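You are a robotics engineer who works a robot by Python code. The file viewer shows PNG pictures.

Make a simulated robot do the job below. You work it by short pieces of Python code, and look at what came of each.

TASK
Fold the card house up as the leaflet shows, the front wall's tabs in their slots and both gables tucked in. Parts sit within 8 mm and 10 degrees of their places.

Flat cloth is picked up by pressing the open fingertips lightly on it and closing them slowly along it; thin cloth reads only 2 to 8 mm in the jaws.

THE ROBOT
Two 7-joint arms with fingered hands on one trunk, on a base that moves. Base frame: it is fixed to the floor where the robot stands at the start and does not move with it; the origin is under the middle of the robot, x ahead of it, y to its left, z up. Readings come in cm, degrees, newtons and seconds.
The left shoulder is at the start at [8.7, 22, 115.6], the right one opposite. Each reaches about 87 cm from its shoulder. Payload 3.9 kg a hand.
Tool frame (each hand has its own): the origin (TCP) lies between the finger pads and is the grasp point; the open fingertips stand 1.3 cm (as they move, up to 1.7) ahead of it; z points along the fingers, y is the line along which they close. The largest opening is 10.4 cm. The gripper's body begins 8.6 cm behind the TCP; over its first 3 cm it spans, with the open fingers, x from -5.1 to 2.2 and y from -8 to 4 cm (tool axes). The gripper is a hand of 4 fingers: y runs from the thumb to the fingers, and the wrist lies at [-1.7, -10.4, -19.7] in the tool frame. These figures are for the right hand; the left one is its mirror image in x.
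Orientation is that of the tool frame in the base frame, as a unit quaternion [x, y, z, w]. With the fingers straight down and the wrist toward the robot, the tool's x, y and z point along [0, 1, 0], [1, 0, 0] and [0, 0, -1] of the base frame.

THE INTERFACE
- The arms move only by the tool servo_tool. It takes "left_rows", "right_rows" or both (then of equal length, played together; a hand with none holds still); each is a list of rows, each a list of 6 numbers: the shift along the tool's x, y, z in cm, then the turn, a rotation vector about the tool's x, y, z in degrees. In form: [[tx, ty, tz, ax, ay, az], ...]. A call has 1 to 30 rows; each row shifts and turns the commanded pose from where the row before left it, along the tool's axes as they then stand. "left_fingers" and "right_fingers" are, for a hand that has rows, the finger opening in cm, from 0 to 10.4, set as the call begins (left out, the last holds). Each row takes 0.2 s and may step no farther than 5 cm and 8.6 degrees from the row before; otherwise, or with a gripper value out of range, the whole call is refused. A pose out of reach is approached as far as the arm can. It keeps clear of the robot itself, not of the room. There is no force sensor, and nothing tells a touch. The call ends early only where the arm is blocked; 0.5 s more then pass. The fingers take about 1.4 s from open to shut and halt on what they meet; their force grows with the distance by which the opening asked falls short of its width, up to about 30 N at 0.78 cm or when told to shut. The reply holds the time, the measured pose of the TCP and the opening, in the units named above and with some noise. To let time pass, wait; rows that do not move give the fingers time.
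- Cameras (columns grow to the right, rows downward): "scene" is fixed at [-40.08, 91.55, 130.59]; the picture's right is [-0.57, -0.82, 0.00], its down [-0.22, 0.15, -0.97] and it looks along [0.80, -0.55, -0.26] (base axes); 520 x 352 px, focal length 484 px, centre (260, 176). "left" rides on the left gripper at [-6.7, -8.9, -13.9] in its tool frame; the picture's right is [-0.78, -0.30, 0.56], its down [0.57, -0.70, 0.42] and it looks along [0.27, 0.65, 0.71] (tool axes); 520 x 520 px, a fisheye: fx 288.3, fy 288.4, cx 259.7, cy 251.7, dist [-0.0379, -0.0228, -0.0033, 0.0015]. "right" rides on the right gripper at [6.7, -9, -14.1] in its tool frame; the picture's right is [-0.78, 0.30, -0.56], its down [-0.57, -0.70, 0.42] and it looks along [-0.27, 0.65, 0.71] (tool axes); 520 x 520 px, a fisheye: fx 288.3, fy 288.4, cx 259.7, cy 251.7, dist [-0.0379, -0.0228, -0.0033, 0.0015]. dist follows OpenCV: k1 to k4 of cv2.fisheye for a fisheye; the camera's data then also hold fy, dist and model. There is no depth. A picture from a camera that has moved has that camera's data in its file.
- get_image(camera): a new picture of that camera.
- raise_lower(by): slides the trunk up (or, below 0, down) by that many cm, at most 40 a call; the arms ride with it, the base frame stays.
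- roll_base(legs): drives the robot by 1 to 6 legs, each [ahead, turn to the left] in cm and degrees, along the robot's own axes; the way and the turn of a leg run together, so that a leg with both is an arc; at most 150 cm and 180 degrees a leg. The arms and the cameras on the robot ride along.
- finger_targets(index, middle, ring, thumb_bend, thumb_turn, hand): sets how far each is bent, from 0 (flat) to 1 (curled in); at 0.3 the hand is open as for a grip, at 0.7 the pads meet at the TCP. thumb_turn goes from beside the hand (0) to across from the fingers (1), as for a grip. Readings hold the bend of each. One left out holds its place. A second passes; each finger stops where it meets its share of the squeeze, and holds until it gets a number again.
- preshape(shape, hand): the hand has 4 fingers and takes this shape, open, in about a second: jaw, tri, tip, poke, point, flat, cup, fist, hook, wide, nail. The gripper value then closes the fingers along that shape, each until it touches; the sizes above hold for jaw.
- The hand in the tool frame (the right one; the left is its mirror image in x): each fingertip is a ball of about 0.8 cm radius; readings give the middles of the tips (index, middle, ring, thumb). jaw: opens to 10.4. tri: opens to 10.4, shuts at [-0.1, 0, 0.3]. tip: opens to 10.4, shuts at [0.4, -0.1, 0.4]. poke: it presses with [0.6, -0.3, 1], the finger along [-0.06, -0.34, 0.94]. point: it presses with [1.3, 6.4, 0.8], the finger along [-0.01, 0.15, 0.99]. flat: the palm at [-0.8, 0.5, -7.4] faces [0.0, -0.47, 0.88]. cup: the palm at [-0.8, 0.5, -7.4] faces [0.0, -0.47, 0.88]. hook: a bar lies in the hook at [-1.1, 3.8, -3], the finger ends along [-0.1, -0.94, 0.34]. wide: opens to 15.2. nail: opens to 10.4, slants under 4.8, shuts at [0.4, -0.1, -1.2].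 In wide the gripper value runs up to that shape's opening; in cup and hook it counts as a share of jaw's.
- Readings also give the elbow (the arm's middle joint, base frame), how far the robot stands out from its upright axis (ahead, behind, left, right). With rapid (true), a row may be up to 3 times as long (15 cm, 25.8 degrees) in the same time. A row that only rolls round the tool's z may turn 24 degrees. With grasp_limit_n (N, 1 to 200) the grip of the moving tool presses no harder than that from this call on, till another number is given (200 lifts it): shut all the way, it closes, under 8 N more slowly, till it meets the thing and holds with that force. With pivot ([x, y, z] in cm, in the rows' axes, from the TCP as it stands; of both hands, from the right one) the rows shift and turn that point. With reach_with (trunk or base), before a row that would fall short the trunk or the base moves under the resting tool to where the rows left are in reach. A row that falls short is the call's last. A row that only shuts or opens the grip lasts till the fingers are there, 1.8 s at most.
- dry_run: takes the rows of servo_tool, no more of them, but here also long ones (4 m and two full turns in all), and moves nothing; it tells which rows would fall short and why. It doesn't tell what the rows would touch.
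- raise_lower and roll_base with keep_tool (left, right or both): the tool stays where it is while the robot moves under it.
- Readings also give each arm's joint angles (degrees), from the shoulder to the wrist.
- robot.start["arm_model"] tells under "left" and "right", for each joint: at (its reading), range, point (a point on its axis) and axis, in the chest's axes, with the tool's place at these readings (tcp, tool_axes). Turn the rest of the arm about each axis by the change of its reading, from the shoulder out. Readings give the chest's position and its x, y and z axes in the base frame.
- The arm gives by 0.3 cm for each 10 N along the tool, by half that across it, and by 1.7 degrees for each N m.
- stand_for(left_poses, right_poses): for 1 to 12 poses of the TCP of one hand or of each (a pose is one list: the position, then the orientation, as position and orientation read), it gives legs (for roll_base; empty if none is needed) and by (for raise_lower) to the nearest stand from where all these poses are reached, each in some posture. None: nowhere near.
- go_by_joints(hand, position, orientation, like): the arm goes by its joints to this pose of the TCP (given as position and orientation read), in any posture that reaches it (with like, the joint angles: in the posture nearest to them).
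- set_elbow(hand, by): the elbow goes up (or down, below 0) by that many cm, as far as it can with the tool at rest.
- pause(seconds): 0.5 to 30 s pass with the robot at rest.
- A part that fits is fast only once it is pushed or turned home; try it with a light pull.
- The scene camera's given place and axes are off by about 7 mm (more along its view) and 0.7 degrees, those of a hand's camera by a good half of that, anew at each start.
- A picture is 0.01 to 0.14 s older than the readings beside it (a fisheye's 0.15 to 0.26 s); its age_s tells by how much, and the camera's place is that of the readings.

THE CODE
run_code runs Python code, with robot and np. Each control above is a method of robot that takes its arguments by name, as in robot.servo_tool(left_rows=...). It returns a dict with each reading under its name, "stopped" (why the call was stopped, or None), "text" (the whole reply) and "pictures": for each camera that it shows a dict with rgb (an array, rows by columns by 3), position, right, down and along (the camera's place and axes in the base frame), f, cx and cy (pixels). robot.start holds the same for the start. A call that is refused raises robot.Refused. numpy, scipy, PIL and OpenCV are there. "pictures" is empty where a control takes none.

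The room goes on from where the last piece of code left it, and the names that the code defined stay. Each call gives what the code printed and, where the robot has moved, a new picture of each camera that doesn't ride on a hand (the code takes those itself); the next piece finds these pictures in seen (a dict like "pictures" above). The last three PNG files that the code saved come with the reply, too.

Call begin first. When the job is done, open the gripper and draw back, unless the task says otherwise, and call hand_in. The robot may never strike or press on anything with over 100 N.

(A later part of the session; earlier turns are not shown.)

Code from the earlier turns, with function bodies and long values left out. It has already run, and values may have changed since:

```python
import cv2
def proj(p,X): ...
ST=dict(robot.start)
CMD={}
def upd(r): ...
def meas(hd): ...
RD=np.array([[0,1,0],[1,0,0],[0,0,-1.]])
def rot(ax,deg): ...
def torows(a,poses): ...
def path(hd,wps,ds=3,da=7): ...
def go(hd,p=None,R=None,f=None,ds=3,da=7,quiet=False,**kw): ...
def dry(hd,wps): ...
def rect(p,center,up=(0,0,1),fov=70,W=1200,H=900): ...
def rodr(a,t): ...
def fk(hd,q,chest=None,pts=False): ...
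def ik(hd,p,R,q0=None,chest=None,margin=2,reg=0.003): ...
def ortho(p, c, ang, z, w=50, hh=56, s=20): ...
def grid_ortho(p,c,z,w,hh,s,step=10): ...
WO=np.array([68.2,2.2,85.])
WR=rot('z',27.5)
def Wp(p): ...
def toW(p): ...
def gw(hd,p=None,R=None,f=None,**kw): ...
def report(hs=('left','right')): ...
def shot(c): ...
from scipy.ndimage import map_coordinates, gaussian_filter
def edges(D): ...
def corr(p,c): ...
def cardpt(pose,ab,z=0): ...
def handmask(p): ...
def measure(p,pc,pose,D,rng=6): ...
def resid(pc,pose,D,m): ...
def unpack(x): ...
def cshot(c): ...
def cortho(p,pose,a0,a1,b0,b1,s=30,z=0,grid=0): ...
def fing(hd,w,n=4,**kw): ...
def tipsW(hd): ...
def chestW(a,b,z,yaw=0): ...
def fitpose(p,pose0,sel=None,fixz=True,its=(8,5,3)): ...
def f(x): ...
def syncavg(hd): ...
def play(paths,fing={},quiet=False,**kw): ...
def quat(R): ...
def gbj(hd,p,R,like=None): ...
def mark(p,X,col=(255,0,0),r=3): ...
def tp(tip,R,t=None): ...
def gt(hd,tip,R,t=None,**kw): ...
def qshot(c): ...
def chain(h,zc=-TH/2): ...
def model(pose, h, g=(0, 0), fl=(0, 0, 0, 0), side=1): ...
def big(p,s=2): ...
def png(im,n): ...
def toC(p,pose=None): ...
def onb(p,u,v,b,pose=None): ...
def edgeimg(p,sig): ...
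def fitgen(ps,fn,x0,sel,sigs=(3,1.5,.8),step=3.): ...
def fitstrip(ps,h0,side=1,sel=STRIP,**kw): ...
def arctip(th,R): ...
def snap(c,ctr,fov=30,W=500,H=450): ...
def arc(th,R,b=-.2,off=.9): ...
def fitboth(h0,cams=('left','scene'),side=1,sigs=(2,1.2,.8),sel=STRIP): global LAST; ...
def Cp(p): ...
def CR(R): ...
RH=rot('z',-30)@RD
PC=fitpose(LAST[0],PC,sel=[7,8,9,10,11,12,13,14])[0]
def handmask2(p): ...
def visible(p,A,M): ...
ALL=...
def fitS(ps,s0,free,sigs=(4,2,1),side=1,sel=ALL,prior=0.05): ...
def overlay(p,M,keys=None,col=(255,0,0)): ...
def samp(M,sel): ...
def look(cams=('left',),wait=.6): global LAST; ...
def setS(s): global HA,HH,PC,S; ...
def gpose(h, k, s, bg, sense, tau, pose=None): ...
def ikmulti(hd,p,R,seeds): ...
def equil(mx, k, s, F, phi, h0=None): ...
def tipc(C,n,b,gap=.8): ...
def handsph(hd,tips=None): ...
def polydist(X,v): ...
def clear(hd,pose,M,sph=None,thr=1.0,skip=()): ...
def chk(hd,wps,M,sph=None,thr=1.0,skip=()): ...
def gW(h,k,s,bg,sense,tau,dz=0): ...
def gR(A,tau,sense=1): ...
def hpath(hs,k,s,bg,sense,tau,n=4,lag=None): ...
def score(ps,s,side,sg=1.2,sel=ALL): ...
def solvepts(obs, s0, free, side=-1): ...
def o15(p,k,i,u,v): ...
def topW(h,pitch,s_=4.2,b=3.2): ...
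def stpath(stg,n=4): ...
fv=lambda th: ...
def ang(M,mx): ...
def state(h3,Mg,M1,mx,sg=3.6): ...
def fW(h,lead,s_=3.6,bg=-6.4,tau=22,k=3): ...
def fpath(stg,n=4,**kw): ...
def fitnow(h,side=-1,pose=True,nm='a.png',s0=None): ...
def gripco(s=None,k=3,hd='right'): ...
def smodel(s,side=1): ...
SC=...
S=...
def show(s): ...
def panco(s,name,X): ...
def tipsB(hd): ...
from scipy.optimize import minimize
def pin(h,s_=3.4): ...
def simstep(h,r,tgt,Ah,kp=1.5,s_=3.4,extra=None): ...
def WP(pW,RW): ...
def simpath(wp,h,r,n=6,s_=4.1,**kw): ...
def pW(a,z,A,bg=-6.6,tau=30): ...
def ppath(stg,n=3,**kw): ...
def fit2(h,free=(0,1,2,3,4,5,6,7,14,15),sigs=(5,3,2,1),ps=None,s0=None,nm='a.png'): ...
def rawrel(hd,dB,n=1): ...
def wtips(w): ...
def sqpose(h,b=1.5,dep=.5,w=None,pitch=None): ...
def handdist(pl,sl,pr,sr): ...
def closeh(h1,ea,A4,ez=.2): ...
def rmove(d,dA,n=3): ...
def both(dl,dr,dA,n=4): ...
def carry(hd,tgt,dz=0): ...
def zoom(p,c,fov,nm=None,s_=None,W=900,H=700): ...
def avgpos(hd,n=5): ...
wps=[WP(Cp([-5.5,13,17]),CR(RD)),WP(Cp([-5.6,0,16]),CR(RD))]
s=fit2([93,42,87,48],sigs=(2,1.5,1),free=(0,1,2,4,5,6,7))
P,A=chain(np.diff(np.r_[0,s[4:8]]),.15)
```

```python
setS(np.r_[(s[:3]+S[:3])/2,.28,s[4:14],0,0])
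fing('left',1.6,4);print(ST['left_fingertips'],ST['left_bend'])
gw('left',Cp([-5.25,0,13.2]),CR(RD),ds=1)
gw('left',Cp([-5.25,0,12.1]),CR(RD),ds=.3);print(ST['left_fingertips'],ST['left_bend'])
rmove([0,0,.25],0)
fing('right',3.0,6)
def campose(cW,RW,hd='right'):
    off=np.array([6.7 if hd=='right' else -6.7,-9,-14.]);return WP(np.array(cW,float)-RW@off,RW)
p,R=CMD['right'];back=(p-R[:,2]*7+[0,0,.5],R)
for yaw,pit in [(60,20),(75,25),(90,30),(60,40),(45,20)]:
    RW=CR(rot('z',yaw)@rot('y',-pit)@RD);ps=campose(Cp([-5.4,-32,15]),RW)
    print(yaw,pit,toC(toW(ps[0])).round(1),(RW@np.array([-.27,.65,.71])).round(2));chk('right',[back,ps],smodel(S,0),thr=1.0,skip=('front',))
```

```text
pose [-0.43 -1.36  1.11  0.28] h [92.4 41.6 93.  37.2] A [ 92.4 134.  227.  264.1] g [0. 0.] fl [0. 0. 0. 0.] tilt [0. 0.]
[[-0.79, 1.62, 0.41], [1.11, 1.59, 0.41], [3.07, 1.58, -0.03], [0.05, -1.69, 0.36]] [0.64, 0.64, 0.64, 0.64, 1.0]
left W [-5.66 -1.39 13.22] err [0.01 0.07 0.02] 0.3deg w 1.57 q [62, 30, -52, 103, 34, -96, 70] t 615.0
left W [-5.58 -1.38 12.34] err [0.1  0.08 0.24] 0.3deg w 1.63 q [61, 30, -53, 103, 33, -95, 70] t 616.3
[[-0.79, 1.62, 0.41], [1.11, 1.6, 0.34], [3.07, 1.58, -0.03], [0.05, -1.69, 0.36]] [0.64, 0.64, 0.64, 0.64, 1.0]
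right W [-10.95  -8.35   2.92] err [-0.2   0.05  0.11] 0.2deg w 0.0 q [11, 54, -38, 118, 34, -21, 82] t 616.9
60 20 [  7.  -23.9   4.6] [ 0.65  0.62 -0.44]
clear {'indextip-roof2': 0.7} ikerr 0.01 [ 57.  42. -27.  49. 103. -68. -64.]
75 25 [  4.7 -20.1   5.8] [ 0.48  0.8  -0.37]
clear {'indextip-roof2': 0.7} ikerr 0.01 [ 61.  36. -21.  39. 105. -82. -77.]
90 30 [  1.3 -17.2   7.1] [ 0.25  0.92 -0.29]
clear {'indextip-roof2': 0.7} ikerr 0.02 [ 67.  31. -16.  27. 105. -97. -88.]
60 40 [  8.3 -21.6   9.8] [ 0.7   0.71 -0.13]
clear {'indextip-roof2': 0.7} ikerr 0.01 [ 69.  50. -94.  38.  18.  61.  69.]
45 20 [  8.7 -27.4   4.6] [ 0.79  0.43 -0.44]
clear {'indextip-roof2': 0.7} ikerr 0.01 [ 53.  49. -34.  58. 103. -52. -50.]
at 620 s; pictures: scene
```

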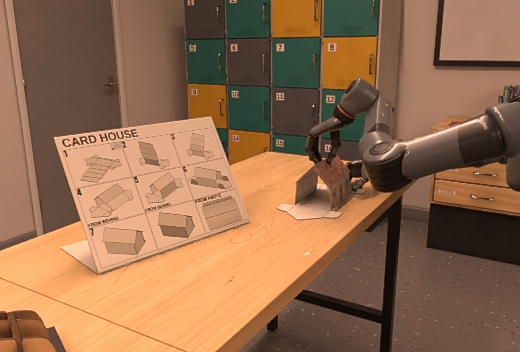

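```python
p,R=CMD['right'];b1=(p+WR@np.array([0,-7,1.5]),R);b2=(p+WR@np.array([0,-10,5]),R)
RW=CR(rot('z',65)@rot('y',-22)@RD);VIEWR=campose(Cp([-9,-30,16]),RW)
chk('right',[b1,b2,VIEWR],smodel(S,0),thr=1.0,skip=('front',))
play({'right':path('right',[b1],ds=1.5)+[]})
play({'right':path('right',[b2,VIEWR])})
look(('right','left'))
s=fit2([92,43,88,45],sigs=(3,2,1),free=(0,1,2,4,5,6,7));P,A=chain(np.diff(np.r_[0,s[4:8]]),.15);print(P.round(2));report()
png(zoom(LAST[0],[-5.4,-9,6],60,s_=s,W=1000,H=900),'b.png')
```

```text
clear {'middletip-floor': 0.9} ikerr 0.01 [ 74.  60. -99.  57.  -1.  52.  79.]
right W [-10.93 -15.21   4.53] err [-0.18  0.18  0.22] 0.4deg w 3.1 q [12, 71, -39, 120, 49, -10, 80] t 621.3
right W [  2.56 -21.86   6.51] err [-0.22 -0.05  0.12] 0.3deg w 3.1 q [78, 61, -107, 59, 6, 51, 76] t 624.6
pose [-0.66 -1.35  2.16  0.28] h [93.5 40.4 94.8 37.5] A [ 93.5 133.9 228.7 266.3] g [0. 0.] fl [0. 0. 0. 0.] tilt [0. 0.]
[[  0.15   0.15]
 [ -0.27   7.11]
 [ -5.24  12.27]
 [ -9.97   6.88]
 [-10.42   0.06]]
left W [-5.58 -1.41 12.32] err [0.09 0.05 0.22] 0.3deg w 1.79 q [61, 30, -53, 103, 34, -95, 70] t 625.2
right W [  2.55 -21.88   6.52] err [-0.23 -0.06  0.13] 0.3deg w 3.1 q [78, 61, -107, 59, 6, 51, 76] t 625.2
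at 625 s; pictures: scene, a.png, b.png
```

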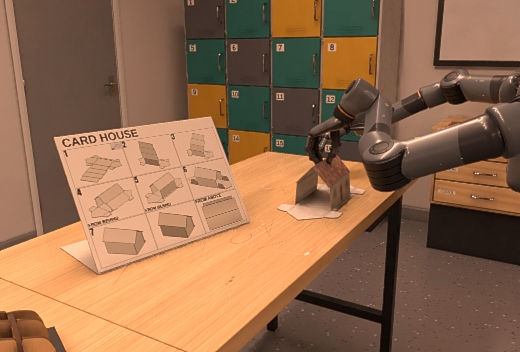

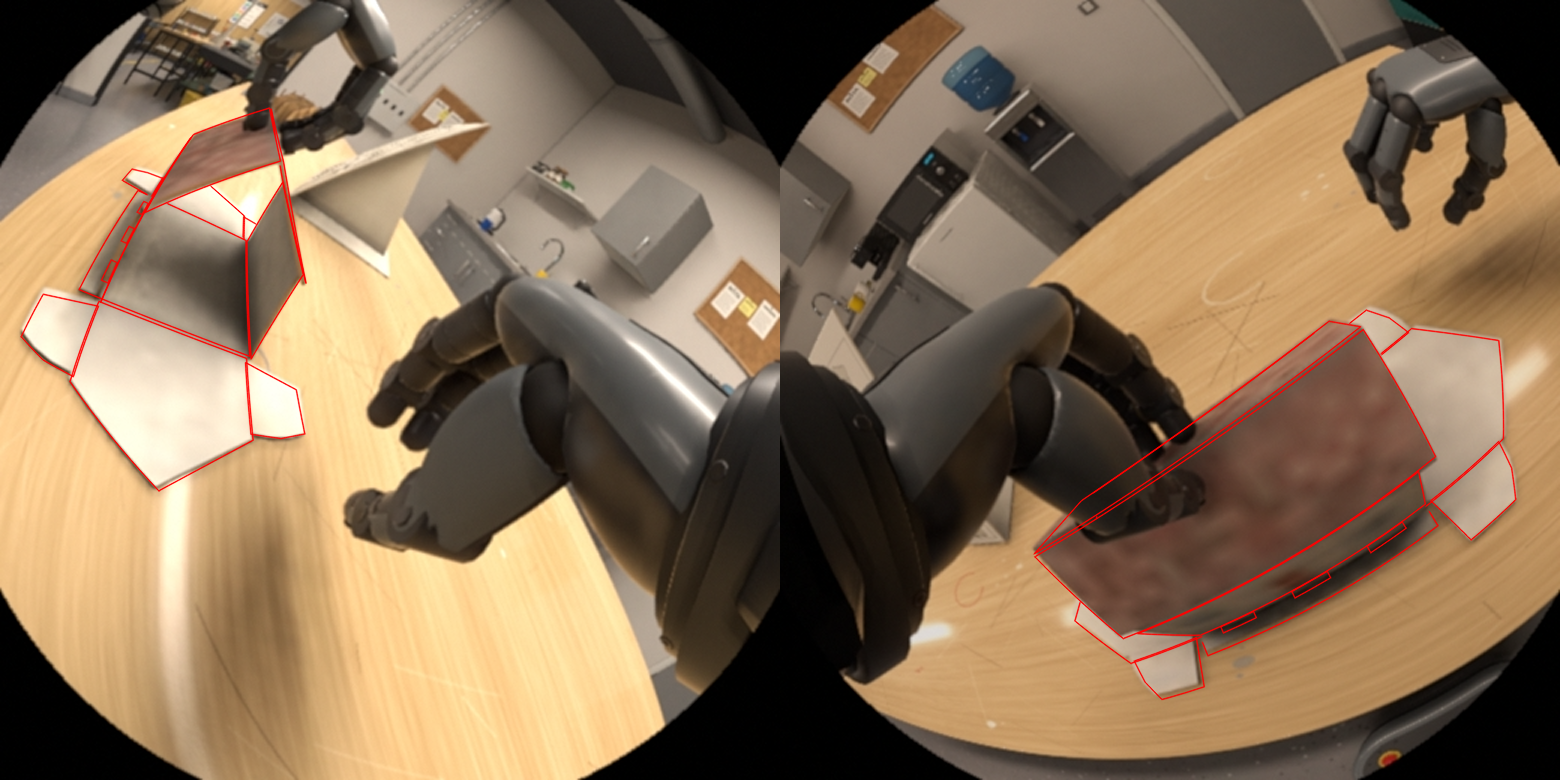

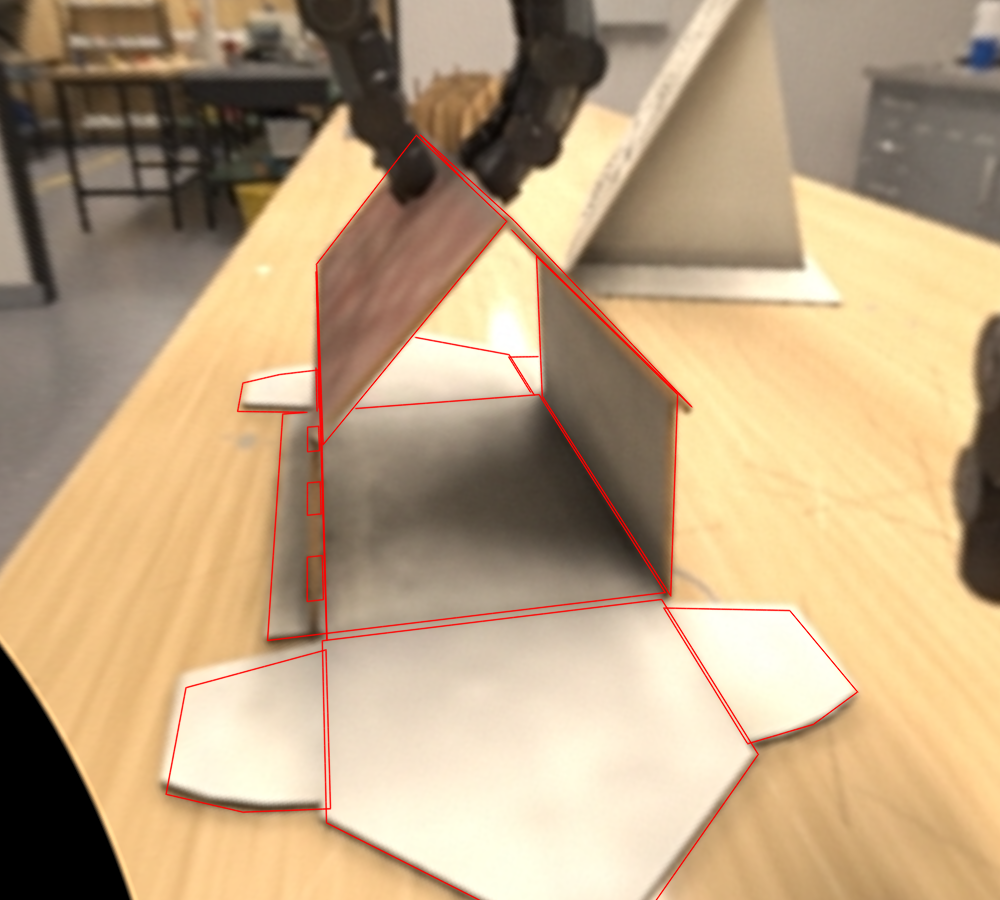

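```python
EA,EZ=-10.85,-.1
def sc_from(s,h1,A4):
    s=s.copy();s[4:8]=np.cumsum(closeh(h1,EA,A4,EZ));return s
def fitc(h1,A4,ps=None,sigs=(3,2,1.3),s0=None,extra=(),nm='b.png',view=0):
    ps=LAST if ps is None else ps;s=(S if s0 is None else s0).copy();masks=[handmask2(p) for p in ps];free=[0,1,2]+list(extra)
    x0=np.r_[s[free],h1,A4];sc_=np.r_[SC[free],2.,2.];x=x0.copy()
    def mk(x):
        ss=s.copy();ss[free]=x[:-2];return sc_from(ss,x[-2],x[-1])
    for sg in sigs:
        G=[edgeimg(p,sg) for p in ps];V=[]
        for side in(-1,1):
            M=smodel(mk(x),side);A,T=samp(M,ALL);V.append([visible(p,A,M) for p in ps])
        def cost(d):
            xx=x+d*sc_;c=.05*(((xx-x0)/sc_)**2).sum()
            for side,Vs in zip((-1,1),V):
                A,T=samp(smodel(mk(xx),side),ALL)
                for p,(gx,gy),m_,vi in zip(ps,G,masks,Vs):
                    a=A[vi];u=proj(p,a);t=proj(p,a+T[vi])-u;t/=np.linalg.norm(t,axis=1)[:,None]+1e-9;co=u[:,::-1].T
                    g=np.abs(map_coordinates(gx,co,order=1)*t[:,1]-map_coordinates(gy,co,order=1)*t[:,0])*map_coordinates(m_,co,order=1)
                    c-=np.sqrt(g*sg+1).sum()
            return c
        n=len(x);d=minimize(cost,np.zeros(n),method='Nelder-Mead',options=dict(initial_simplex=np.vstack([np.zeros(n),np.eye(n)*sg*.5]),xatol=.03,fatol=.03,maxfev=100*n,adaptive=True)).x
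        x=x+d*sc_
    s=mk(x);show(s);P,A=chain(np.diff(np.r_[0,s[4:8]]),.15);print('eaveB,ridge,eaveF',P[1:4].round(2).tolist())
    r=rect(ps[view],Wp(Cp([-5.4,-9 if ps[view]['cam']=='right' else 9,6])),fov=60,W=1000,H=900);png(overlay(r,smodel(s,0)),nm);return s
s=fitc(93,266,s0=s)
for h1,A4 in [(90,270),(73,270),(76,274),(88,285),(86,283)]:
    h=closeh(h1,EA,A4,EZ);print(h.round(1),chain(h,.15)[0][2].round(2))
```

```text
pose [-0.65 -1.39  1.91  0.28] h [91.8 43.3 91.4 37.3] A [ 91.8 135.1 226.6 263.8] g [0. 0.] fl [0. 0. 0. 0.] tilt [0. 0.]
eaveB,ridge,eaveF [[-0.07, 7.12], [-5.15, 12.17], [-10.08, 6.97]]
[90.  50.7 79.8 49.5] [-5.4  11.66]
[73.  81.6 49.2 66.3] [-4.29  9.9 ]
[76.  80.5 46.4 71.2] [-4.74  9.77]
[88.  69.4 48.2 79.4] [-6.23  9.87]
[86.  71.1 48.2 77.7] [-5.97  9.89]
at 625 s; pictures: b.png
```

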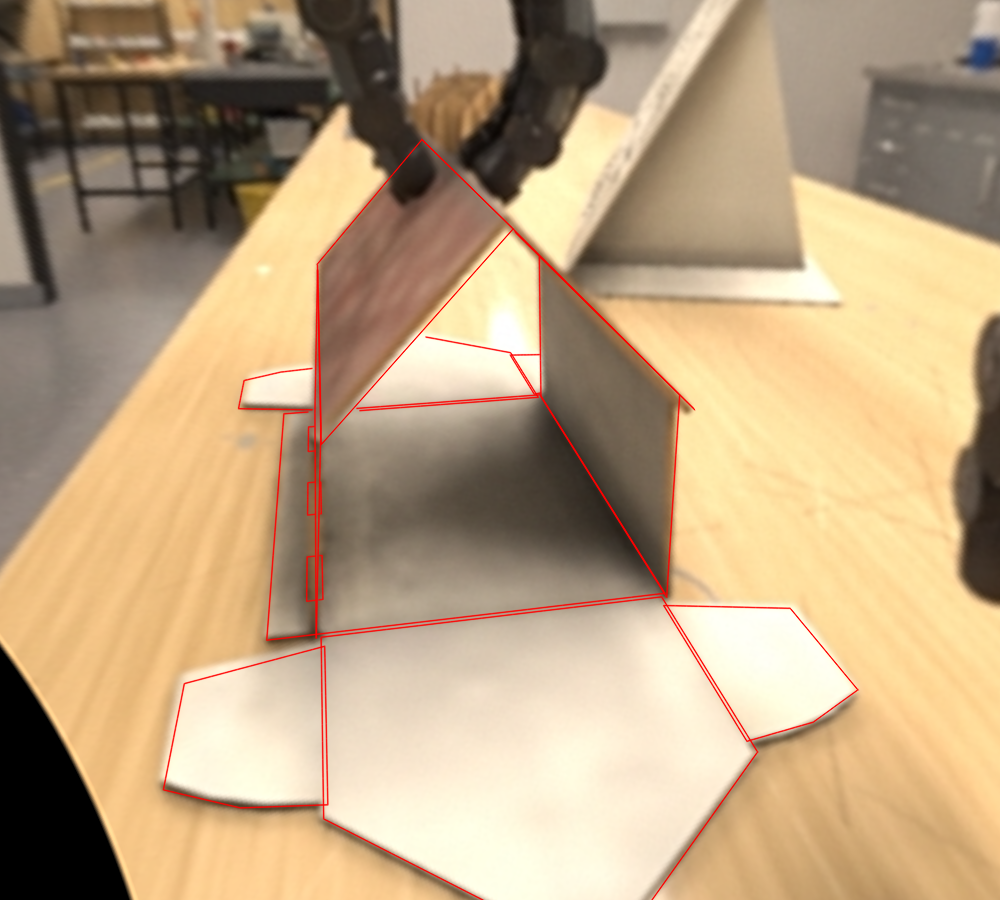

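```python
setS(s)
for z in (11.6,11.1):
    gw('left',Cp([-5.2,0,z]),CR(RD),ds=.25)
look(('right','left'))
s=fitc(85,273);report();print(ST['left_fingertips'],ST['left_bend'])
```

```text
pose [-0.65 -1.39  1.91  0.28] h [91.8 43.3 91.4 37.3] A [ 91.8 135.1 226.6 263.8] g [0. 0.] fl [0. 0. 0. 0.] tilt [0. 0.]
left W [-5.62 -1.46 12.22] err [0.22 0.1  0.62] 0.5deg w 1.84 q [61, 30, -54, 103, 33, -95, 71] t 626.0
left W [-5.59 -1.47 12.18] err [0.25 0.1  1.08] 1.0deg w 1.86 q [61, 30, -54, 103, 33, -95, 71] t 626.7
Traceback (most recent call last):
  File "code141", line 3, in <module>
    gw('left',Cp([-5.2,0,z]),CR(RD),ds=.25)
    ~~^^^^^^^^^^^^^^^^^^^^^^^^^^^^^^^^^^^^^
  File "code11", line 5, in gw
    def gw(hd,p=None,R=None,f=None,**kw): return go(hd,None if p is None else Wp(p),None if R is None else WR@R,f,**kw)
                                                 ~~^^^^^^^^^^^^^^^^^^^^^^^^^^^^^^^^^^^^^^^^^^^^^^^^^^^^^^^^^^^^^^^^^^^^
  File "code3", line 53, in go
    return play({hd:path(hd,[(p,R)],ds,da)},{hd:f},quiet,**kw)
RuntimeError: STOPPED None ['left']
at 627 s; pictures: scene
```

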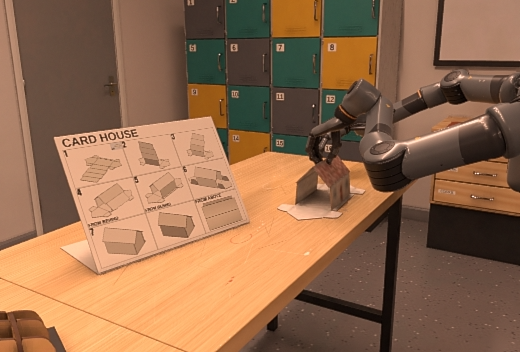

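```python
look(('right','left'),wait=0)
print(ST['left_fingertips'],ST['left_bend'])
rawrel('left',[0,0,2.2],6)
upd(robot.pause(seconds=.5));syncavg('left');report()
s=fitc(91,265,nm='a.png')
look(('right','left'))
s=fitc(92,264)
```

```text
[[-0.87, 1.35, 0.29], [1.08, 1.66, 0.31], [3.06, 1.3, -0.01], [-0.02, -1.38, 0.19]] [0.66, 0.64, 0.67, 0.63, 1.0]
left W [-5.79 -1.61 13.24] err [0. 0. 0.] 0.0deg w 1.63 q [62, 30, -52, 103, 34, -97, 71] t 631.9
right W [  2.64 -21.85   6.5 ] err [-0.14 -0.03  0.11] 0.4deg w 3.1 q [78, 61, -107, 59, 6, 51, 76] t 631.9
pose [-0.3  -1.42  1.26  0.28] h [94.5 40.1 92.  39.4] A [ 94.5 134.6 226.6 266. ] g [0. 0.] fl [0. 0. 0. 0.] tilt [0. 0.]
eaveB,ridge,eaveF [[-0.39, 7.1], [-5.43, 12.2], [-10.35, 6.99]]
pose [-0.56 -1.38  2.11  0.28] h [92.6 42.5 91.4 38.1] A [ 92.6 135.1 226.5 264.6] g [0. 0.] fl [0. 0. 0. 0.] tilt [0. 0.]
eaveB,ridge,eaveF [[-0.16, 7.11], [-5.24, 12.18], [-10.18, 6.98]]
at 633 s; pictures: scene, a.png, b.png
```

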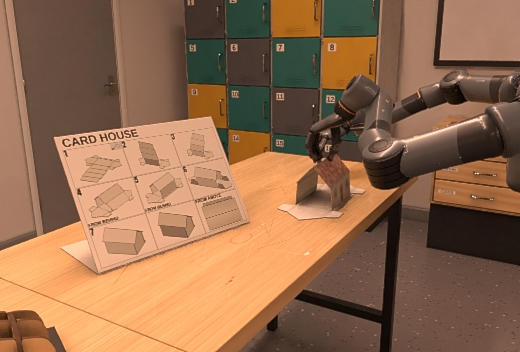

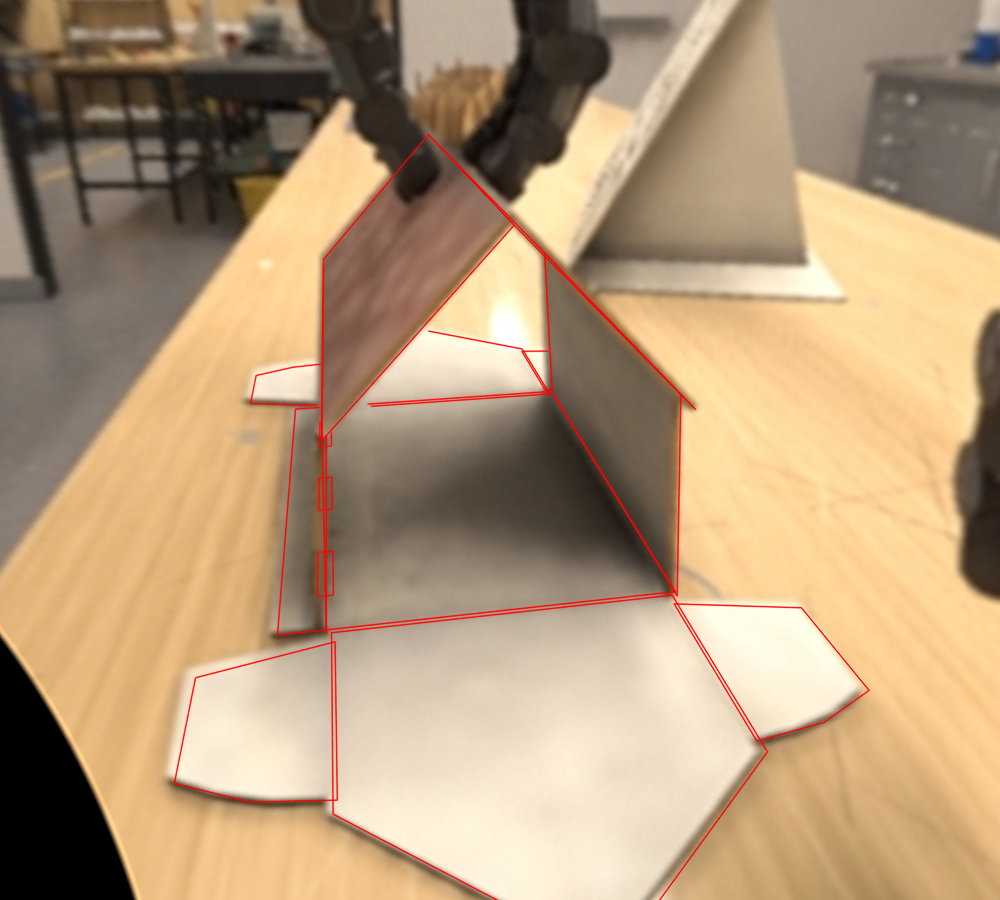

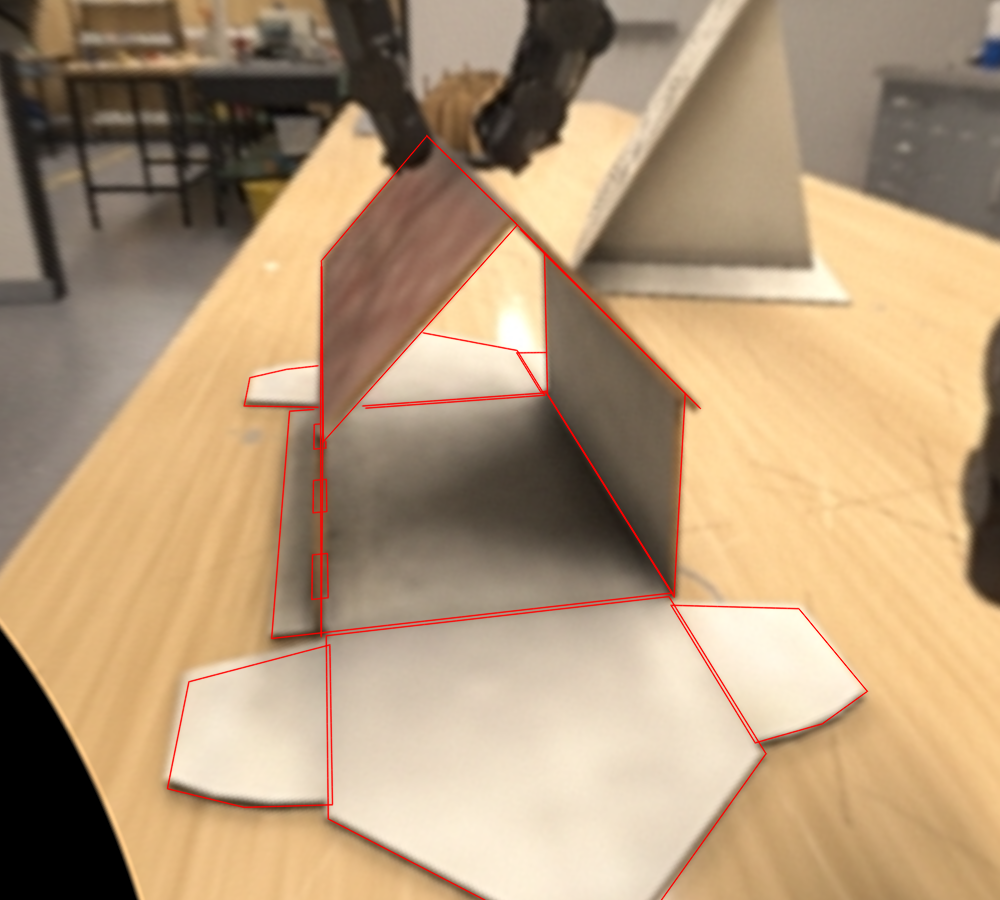

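```python
setS(s)
gw('left',Cp([-5.25,0,17]),CR(RD));fing('left',8.0,5);T=np.array(ST['left_fingertips']);print(T)
TL=(T[0]+T[1])/2
def ridgepose(a,z,b=0): 
    R=CR(RD);return WP(np.array(Cp([a,b,z]))-R@TL,R)
play({'left':path('left',[ridgepose(-5.3,16),ridgepose(-5.3,13.9)],ds=1.5)})
look(('right',))
png(zoom(LAST[0],[-5.3,0,12.5],25),'a.png')
print(np.array([toC(t) for t in tipsW('left')]).round(2))
def pressto(a,z):
    try: play({'left':path('left',[ridgepose(a,z)],ds=.3)},quiet=True)
    except RuntimeError as e: print('ERR',e);raise
    upd(robot.pause(seconds=.5));t=np.array([toC(t) for t in tipsW('left')])[:2].mean(0);print('cmd',a,z,'tip',t.round(2),'TCP err',(toW(meas('left')[0])-toW(CMD['left'][0])).round(2))
for z in (13.4,13.0,12.6): pressto(-5.3,z)
look(('right','left'))
s=fitc(90,268)
```

```text
pose [-0.56 -1.38  2.11  0.28] h [92.6 42.5 91.4 38.1] A [ 92.6 135.1 226.5 264.6] g [0. 0.] fl [0. 0. 0. 0.] tilt [0. 0.]
left W [-5.74 -1.45 17.02] err [0.07 0.12 0.02] 0.4deg w 1.63 q [65, 29, -49, 103, 37, -100, 70] t 633.3
[[-1.12  4.74  0.41]
 [ 1.11  4.79  0.38]
 [ 3.34  4.71  0.03]
 [ 0.07 -4.83  0.26]]
left W [-10.69  -1.78  14.32] err [-0.06 -0.03  0.02] 0.3deg w 8.14 q [60, 31, -52, 114, 34, -103, 75] t 637.6
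[[ -5.4   -1.18  13.63]
 [ -5.34   1.05  13.65]
 [ -5.41   3.28  14.  ]
 [-14.96   0.06  13.77]]
cmd -5.3 13.4 tip [-5.28  0.06 13.04] TCP err [ 0.02  0.08 -0.09]
cmd -5.3 13.0 tip [-5.39  0.12 13.06] TCP err [-0.1   0.14  0.31]
cmd -5.3 12.6 tip [-5.41  0.1  13.08] TCP err [-0.12  0.12  0.69]
pose [-0.46 -1.36  1.82  0.28] h [92.9 42.9 89.8 40.5] A [ 92.9 135.8 225.6 266.1] g [0. 0.] fl [0. 0. 0. 0.] tilt [0. 0.]
eaveB,ridge,eaveF [[-0.2, 7.11], [-5.34, 12.11], [-10.36, 6.99]]
at 643 s; pictures: scene, a.png, b.png
```

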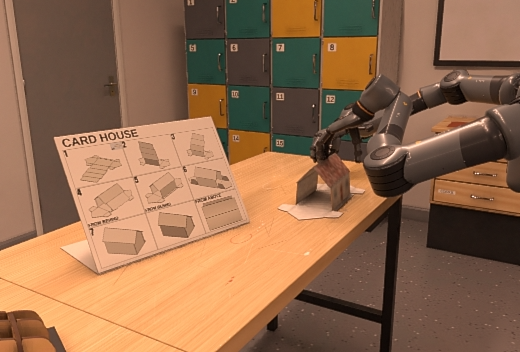

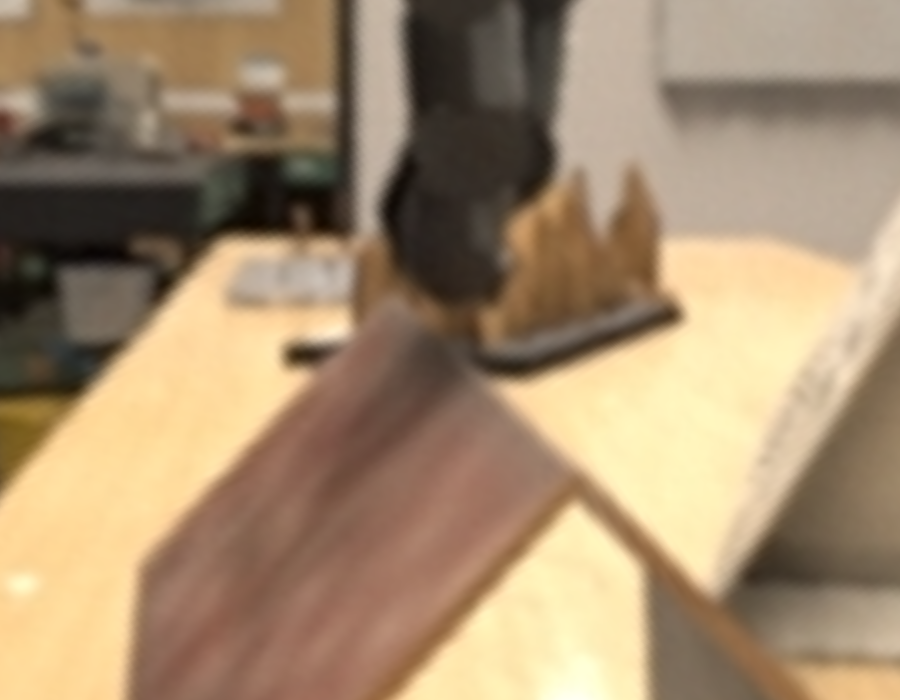

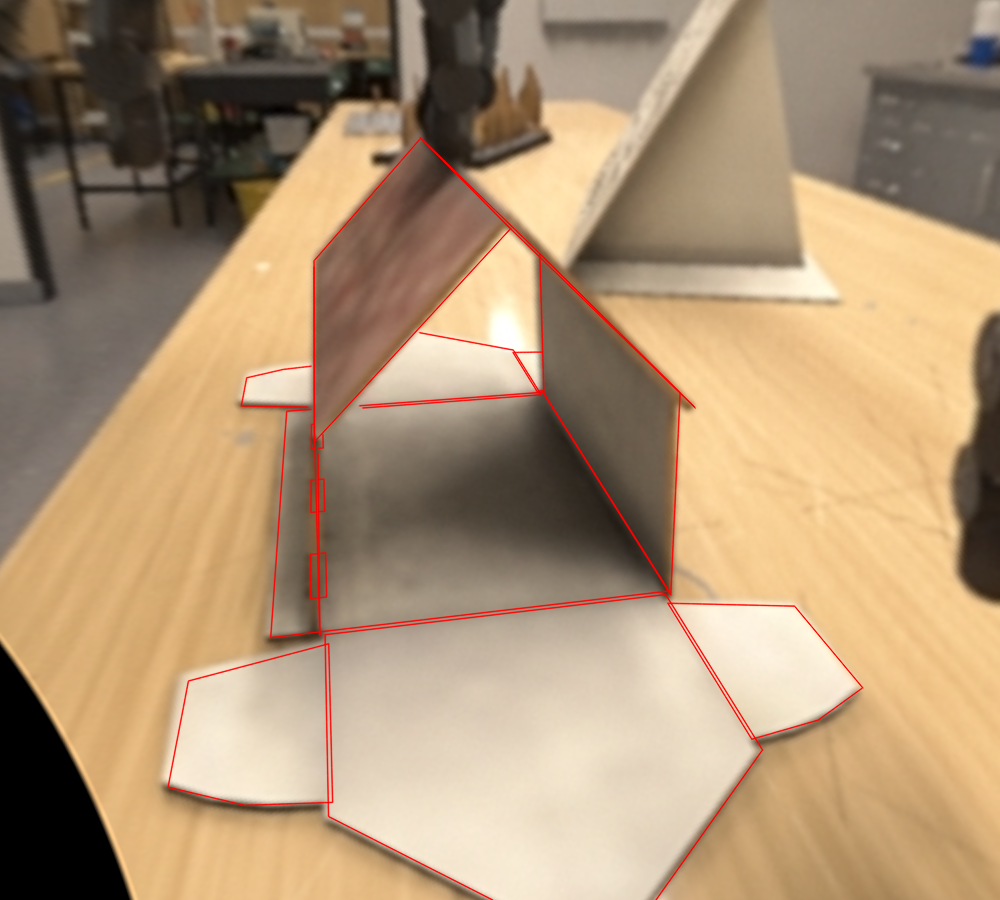

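```python
setS(s)
pressto(-5.3,12.9)
for a in (-5.8,-6.3): pressto(a,12.9)
look(('right','left'));s=fitc(97,271,nm='a.png');print(ST['left_fingertips'])
pressto(-6.2,14.2)
look(('right','left'));s=fitc(94,267)
```

```text
pose [-0.46 -1.36  1.82  0.28] h [92.9 42.9 89.8 40.5] A [ 92.9 135.8 225.6 266.1] g [0. 0.] fl [0. 0. 0. 0.] tilt [0. 0.]
cmd -5.3 12.9 tip [-5.35  0.04 12.9 ] TCP err [-0.01  0.03  0.3 ]
cmd -5.8 12.9 tip [-5.61  0.09 13.01] TCP err [0.08 0.07 0.39]
cmd -6.3 12.9 tip [-6.44  0.1  12.86] TCP err [-0.06  0.07  0.25]
pose [-1.63 -1.25  2.27  0.28] h [92.  44.9 87.5 42.4] A [ 92.  136.9 224.4 266.8] g [0. 0.] fl [0. 0. 0. 0.] tilt [0. 0.]
eaveB,ridge,eaveF [[-0.1, 7.12], [-5.33, 12.01], [-10.46, 7.0]]
[[-1.12, 4.74, 0.41], [1.11, 4.65, 0.41], [3.34, 4.71, 0.03], [0.07, -4.83, 0.26]]
cmd -6.2 14.2 tip [-6.18  0.01 13.99] TCP err [0.   0.02 0.09]
pose [-1.28 -1.37  1.8   0.28] h [94.4 41.7 88.9 43.2] A [ 94.4 136.1 225.  268.1] g [0. 0.] fl [0. 0. 0. 0.] tilt [0. 0.]
eaveB,ridge,eaveF [[-0.38, 7.1], [-5.55, 12.07], [-10.62, 7.01]]
at 650 s; pictures: scene, a.png, b.png
```

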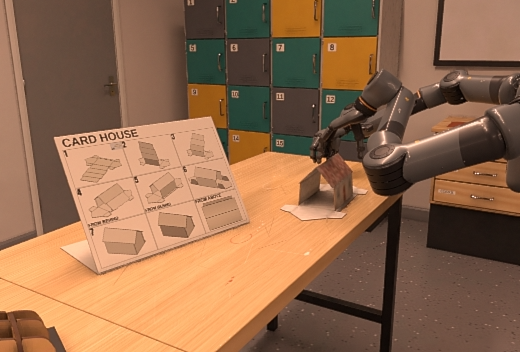

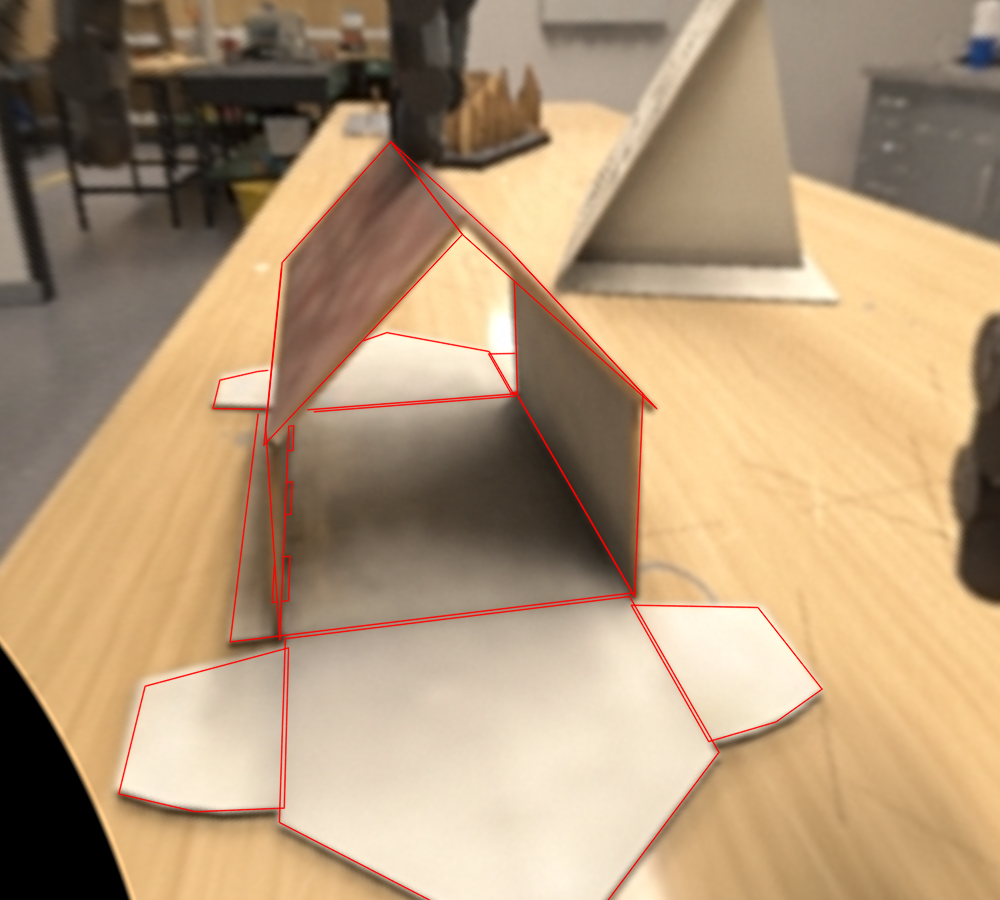

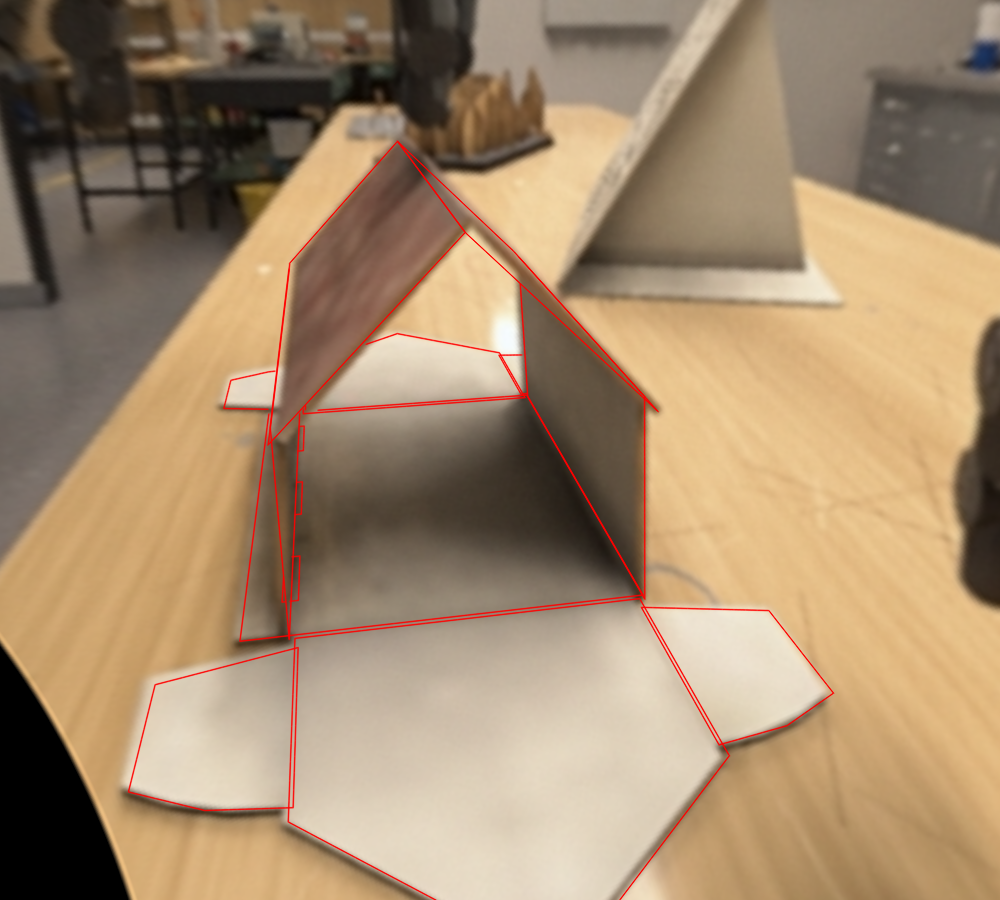

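```python
setS(s)
RW=CR(rot('z',70)@rot('y',-28)@RD);V2=campose(Cp([-6.5,-26,12]),RW)
print(toC(toW(V2[0])));chk('right',[V2],smodel(S,0),thr=1.5)
```

```text
pose [-1.28 -1.37  1.8   0.28] h [94.4 41.7 88.9 43.2] A [ 94.4 136.1 225.  268.1] g [0. 0.] fl [0. 0. 0. 0.] tilt [0. 0.]
[  4.76 -14.65   3.58]
clear {} ikerr 0.0 [  74.   49. -104.   49.   11.   56.   69.]
at 650 s; pictures: none, as the robot has not moved
```

```python
V2=campose(Cp([-5.5,-27,13]),RW);chk('right',[V2],smodel(S,0),thr=1.5)
play({'right':path('right',[V2])})
look(('right',))
def facing(p,b,c=(-5.4,6),ppc=70,W=1100,H=1000):
    # resample the picture onto the card plane b=const
    aa=c[0]+(np.arange(W)-W/2)/ppc;zz=c[1]-(np.arange(H)-H/2)/ppc;A_,Z_=np.meshgrid(aa,zz)
    X=np.c_[A_.ravel(),np.full(A_.size,b),Z_.ravel()]@rot('z',PC[2]).T+[PC[0],PC[1],PC[3]];u=proj(p,WO+X@WR.T).astype('float32')
    im=cv2.remap(np.asarray(p['rgb']),u[:,0].reshape(H,W),u[:,1].reshape(H,W),cv2.INTER_CUBIC)
    return im,(lambda a,z:(int((a-c[0])*ppc+W/2),int(H/2-(z-c[1])*ppc)))
s=fitS(LAST,S,[0,1,2],sigs=(2,1),side=1,sel=[k for k in ALL if k.startswith(('gable','flap','floor'))] if not isinstance(ALL,dict) else ALL);setS(s)
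ims=[]
for b in(-8.6,-9.68):
    im,f=facing(LAST[0],b);P,A=chain([90,50,80,50],-.12)
    for i in((0,3) if b>-9 else (1,2)): cv2.line(im,f(*P[i]),f(*P[i+1]),(255,0,0),1)
    ims.append(im)
png(ims[0],'a.png');png(ims[1],'b.png');print(ALL)
```

```text
clear {} ikerr 0.0 [  74.   47. -105.   43.   12.   60.   71.]
right W [  4.9  -16.83   5.  ] err [-0.07  0.    0.14] 0.2deg w 3.1 q [74, 47, -104, 43, 12, 60, 71] t 650.4
pose [-1.33 -1.48  1.36  0.28] h [94.4 41.7 88.9 43.2] A [ 94.4 136.1 225.  268.1] g [0. 0.] fl [0. 0. 0. 0.] tilt [0. 0.]
{'back': [0, 2], 'roof1': [0, 2], 'roof2': [0, 2], 'front': [0, 1, 2], 'floor': [2], 'slot0': [2], 'slot1': [2], 'slot2': [2], 'gableL': [1, 2], 'gableR': [1, 2], 'flapLf': [0, 1, 2, 3], 'flapRf': [0, 1, 2, 3], 'flapLb': [0, 1, 2, 3], 'flapRb': [0, 1, 2, 3]}
at 651 s; pictures: scene, a.png, b.png
```

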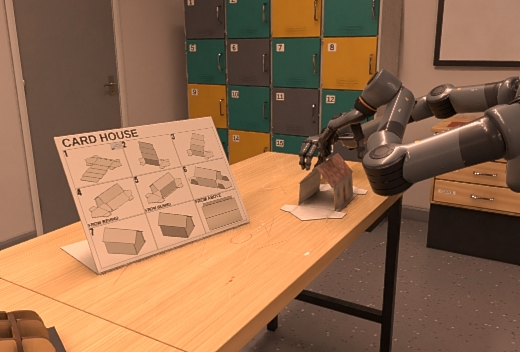

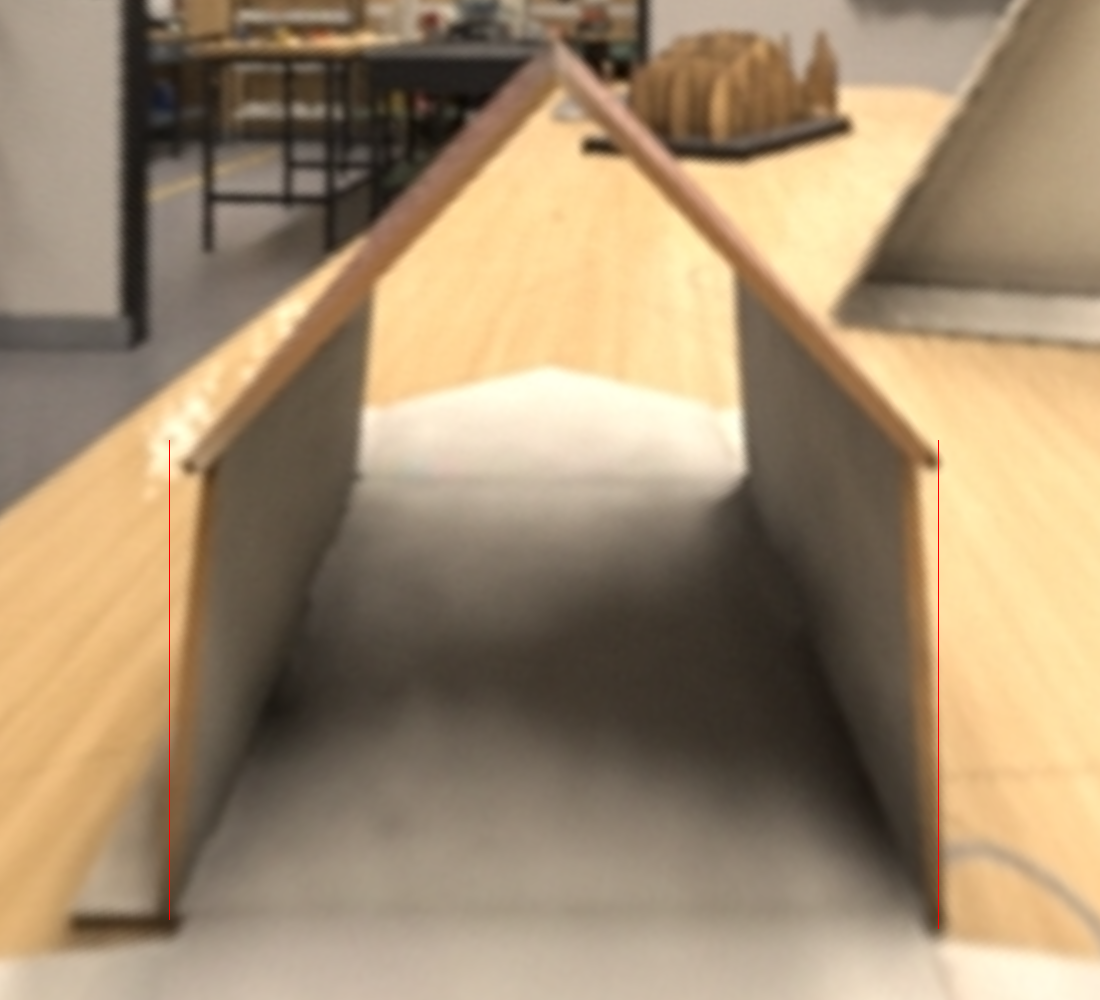

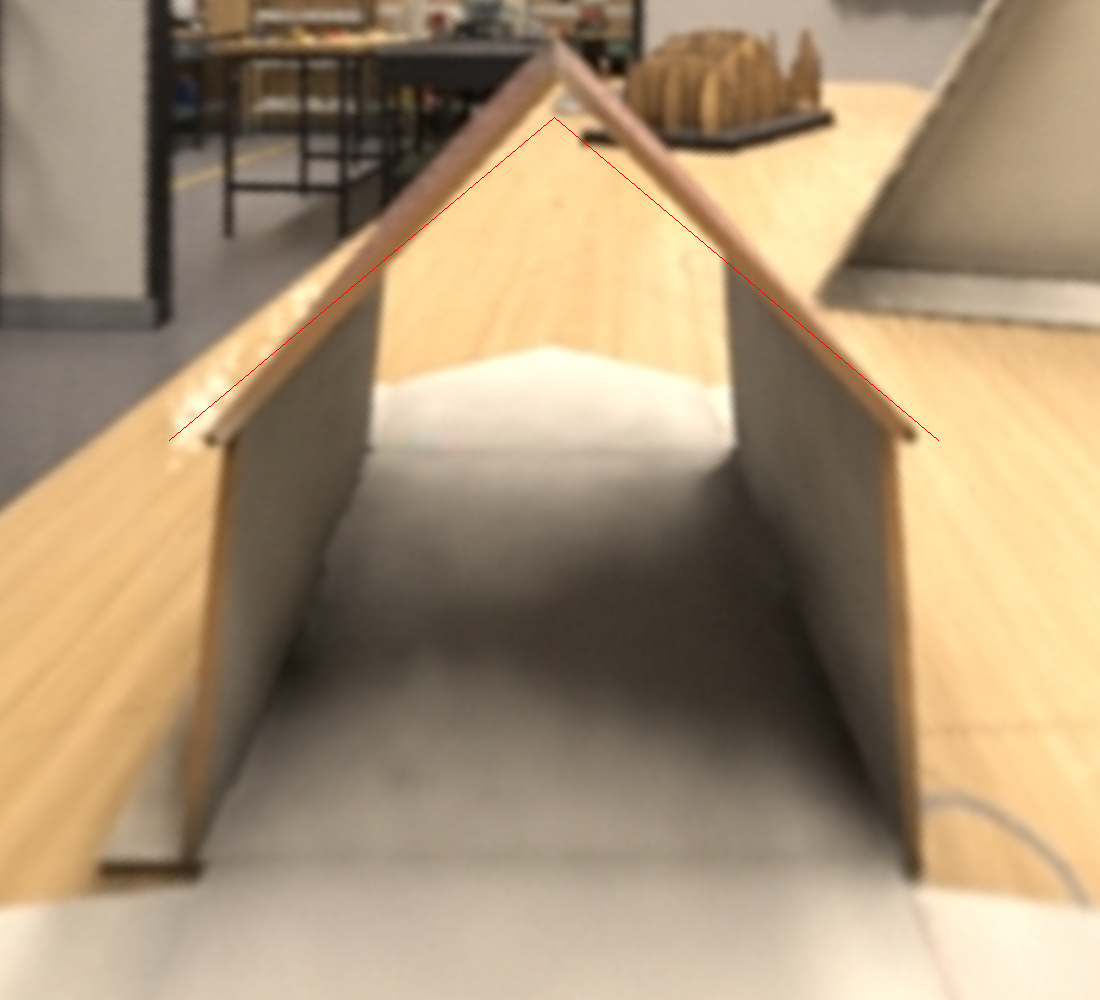

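```python
def endmeas(p,sg=-1,guess=None,nm=None):
    # angles from the brown end edges, picture resampled on the end planes
    h=np.diff(np.r_[0,S[4:8]]) if guess is None else guess;P,A=chain(h,-.12);out=[];ims={};lines=[]
    for b in(8.6,9.68): ims[b]=facing(p,sg*b,W=1200)
    for i in range(4):
        im,f=ims[8.6 if i in(0,3) else 9.68];g=cv2.GaussianBlur(im.astype('float32'),(0,0),2)
        a,b=np.array(f(*P[i]),float),np.array(f(*P[i+1]),float);t=(b-a)/np.linalg.norm(b-a);n=np.array([-t[1],t[0]])
        us=np.linspace(.12,.88,25) if i in (0,3) else (np.linspace(.05,.5,25) if i==1 else np.linspace(.5,.95,25))
        def prof(o0,o1):
            pts=a+us[:,None]*(b-a)+n*(o0+(o1-o0)*us)[:,None]
            S_=lambda q:np.stack([map_coordinates(g[...,c],q[:,::-1].T,order=1) for c in range(3)],1)
            c=S_(pts);ch=lambda c:(c[:,0]-c[:,2])/(c.sum(1)+1)
            l,r=S_(pts+n*13),S_(pts-n*13)
            return (np.minimum(np.linalg.norm(c-l,axis=1),70)/70*np.minimum(np.linalg.norm(c-r,axis=1),70)/70*(ch(c)>.12)*ch(c)).sum()
        best=max((prof(o0,o1),o0,o1) for o0 in range(-60,61,3) for o1 in range(-90,91,3))
        best=max((prof(o0,o1),o0,o1) for o0 in best[1]+np.arange(-3,3.1,1) for o1 in best[2]+np.arange(-3,3.1,1))
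        a2,b2=a+n*best[1],b+n*best[2];d=b2-a2;out.append(np.degrees(np.arctan2(-d[1],d[0]))%360);lines.append((a2,b2))
    im=np.hstack([ims[8.6][0],ims[9.68][0]]).copy()
    for i,(a,b) in enumerate(lines):
        o=np.array([0 if i in(0,3) else 1200,0]);cv2.line(im,tuple((a+o).astype(int).tolist()),tuple((b+o).astype(int).tolist()),(255,0,0),1)
    if nm: png(cv2.resize(im,None,fx=.7,fy=.7,interpolation=cv2.INTER_AREA),nm)
    out=np.array(out);print('A',out.round(1),'h',np.diff(np.r_[0,out]).round(1));return out
S[4:8]=[93.4,133.3,227.4,265.3];setS(S)
endmeas(LAST[0],nm='a.png')
pressto(-5.3,14.2);pressto(-5.3,13.2)
for z in (12.8,12.45):
    pressto(-5.3,z);look(('right',));endmeas(LAST[0],nm='b.png');report()
```

```text
pose [-1.33 -1.48  1.36  0.28] h [93.4 39.9 94.1 37.9] A [ 93.4 133.3 227.4 265.3] g [0. 0.] fl [0. 0. 0. 0.] tilt [0. 0.]
A [ 93.9 133.  230.4 262.8] h [93.9 39.1 97.5 32.4]
cmd -5.3 14.2 tip [-5.27  0.01 13.97] TCP err [0.01 0.03 0.06]
cmd -5.3 13.2 tip [-5.28 -0.09 12.91] TCP err [ 0.   -0.08 -0.  ]
cmd -5.3 12.8 tip [-5.2   0.08 12.85] TCP err [0.01 0.05 0.33]
A [ 93.9 133.3 231.3 263.2] h [93.9 39.4 98.  31.8]
left W [-11.35  -1.67  13.51] err [0.04 0.05 0.32] 0.5deg w 8.2 q [58, 31, -52, 115, 33, -103, 76] t 655.3
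right W [  4.95 -16.75   5.07] err [-0.02  0.08  0.21] 0.2deg w 3.1 q [74, 48, -104, 44, 11, 60, 71] t 655.3
cmd -5.3 12.45 tip [-5.25  0.08 12.89] TCP err [0.01 0.02 0.66]
A [ 93.5 133.2 231.9 263.2] h [93.5 39.7 98.7 31.3]
left W [-11.35  -1.69  13.46] err [0.04 0.03 0.61] 1.0deg w 8.16 q [58, 31, -53, 115, 32, -103, 76] t 657.3
right W [  4.91 -16.76   5.12] err [-0.06  0.07  0.26] 0.2deg w 3.1 q [74, 48, -104, 44, 11, 60, 71] t 657.3
at 657 s; pictures: scene, a.png, b.png
```

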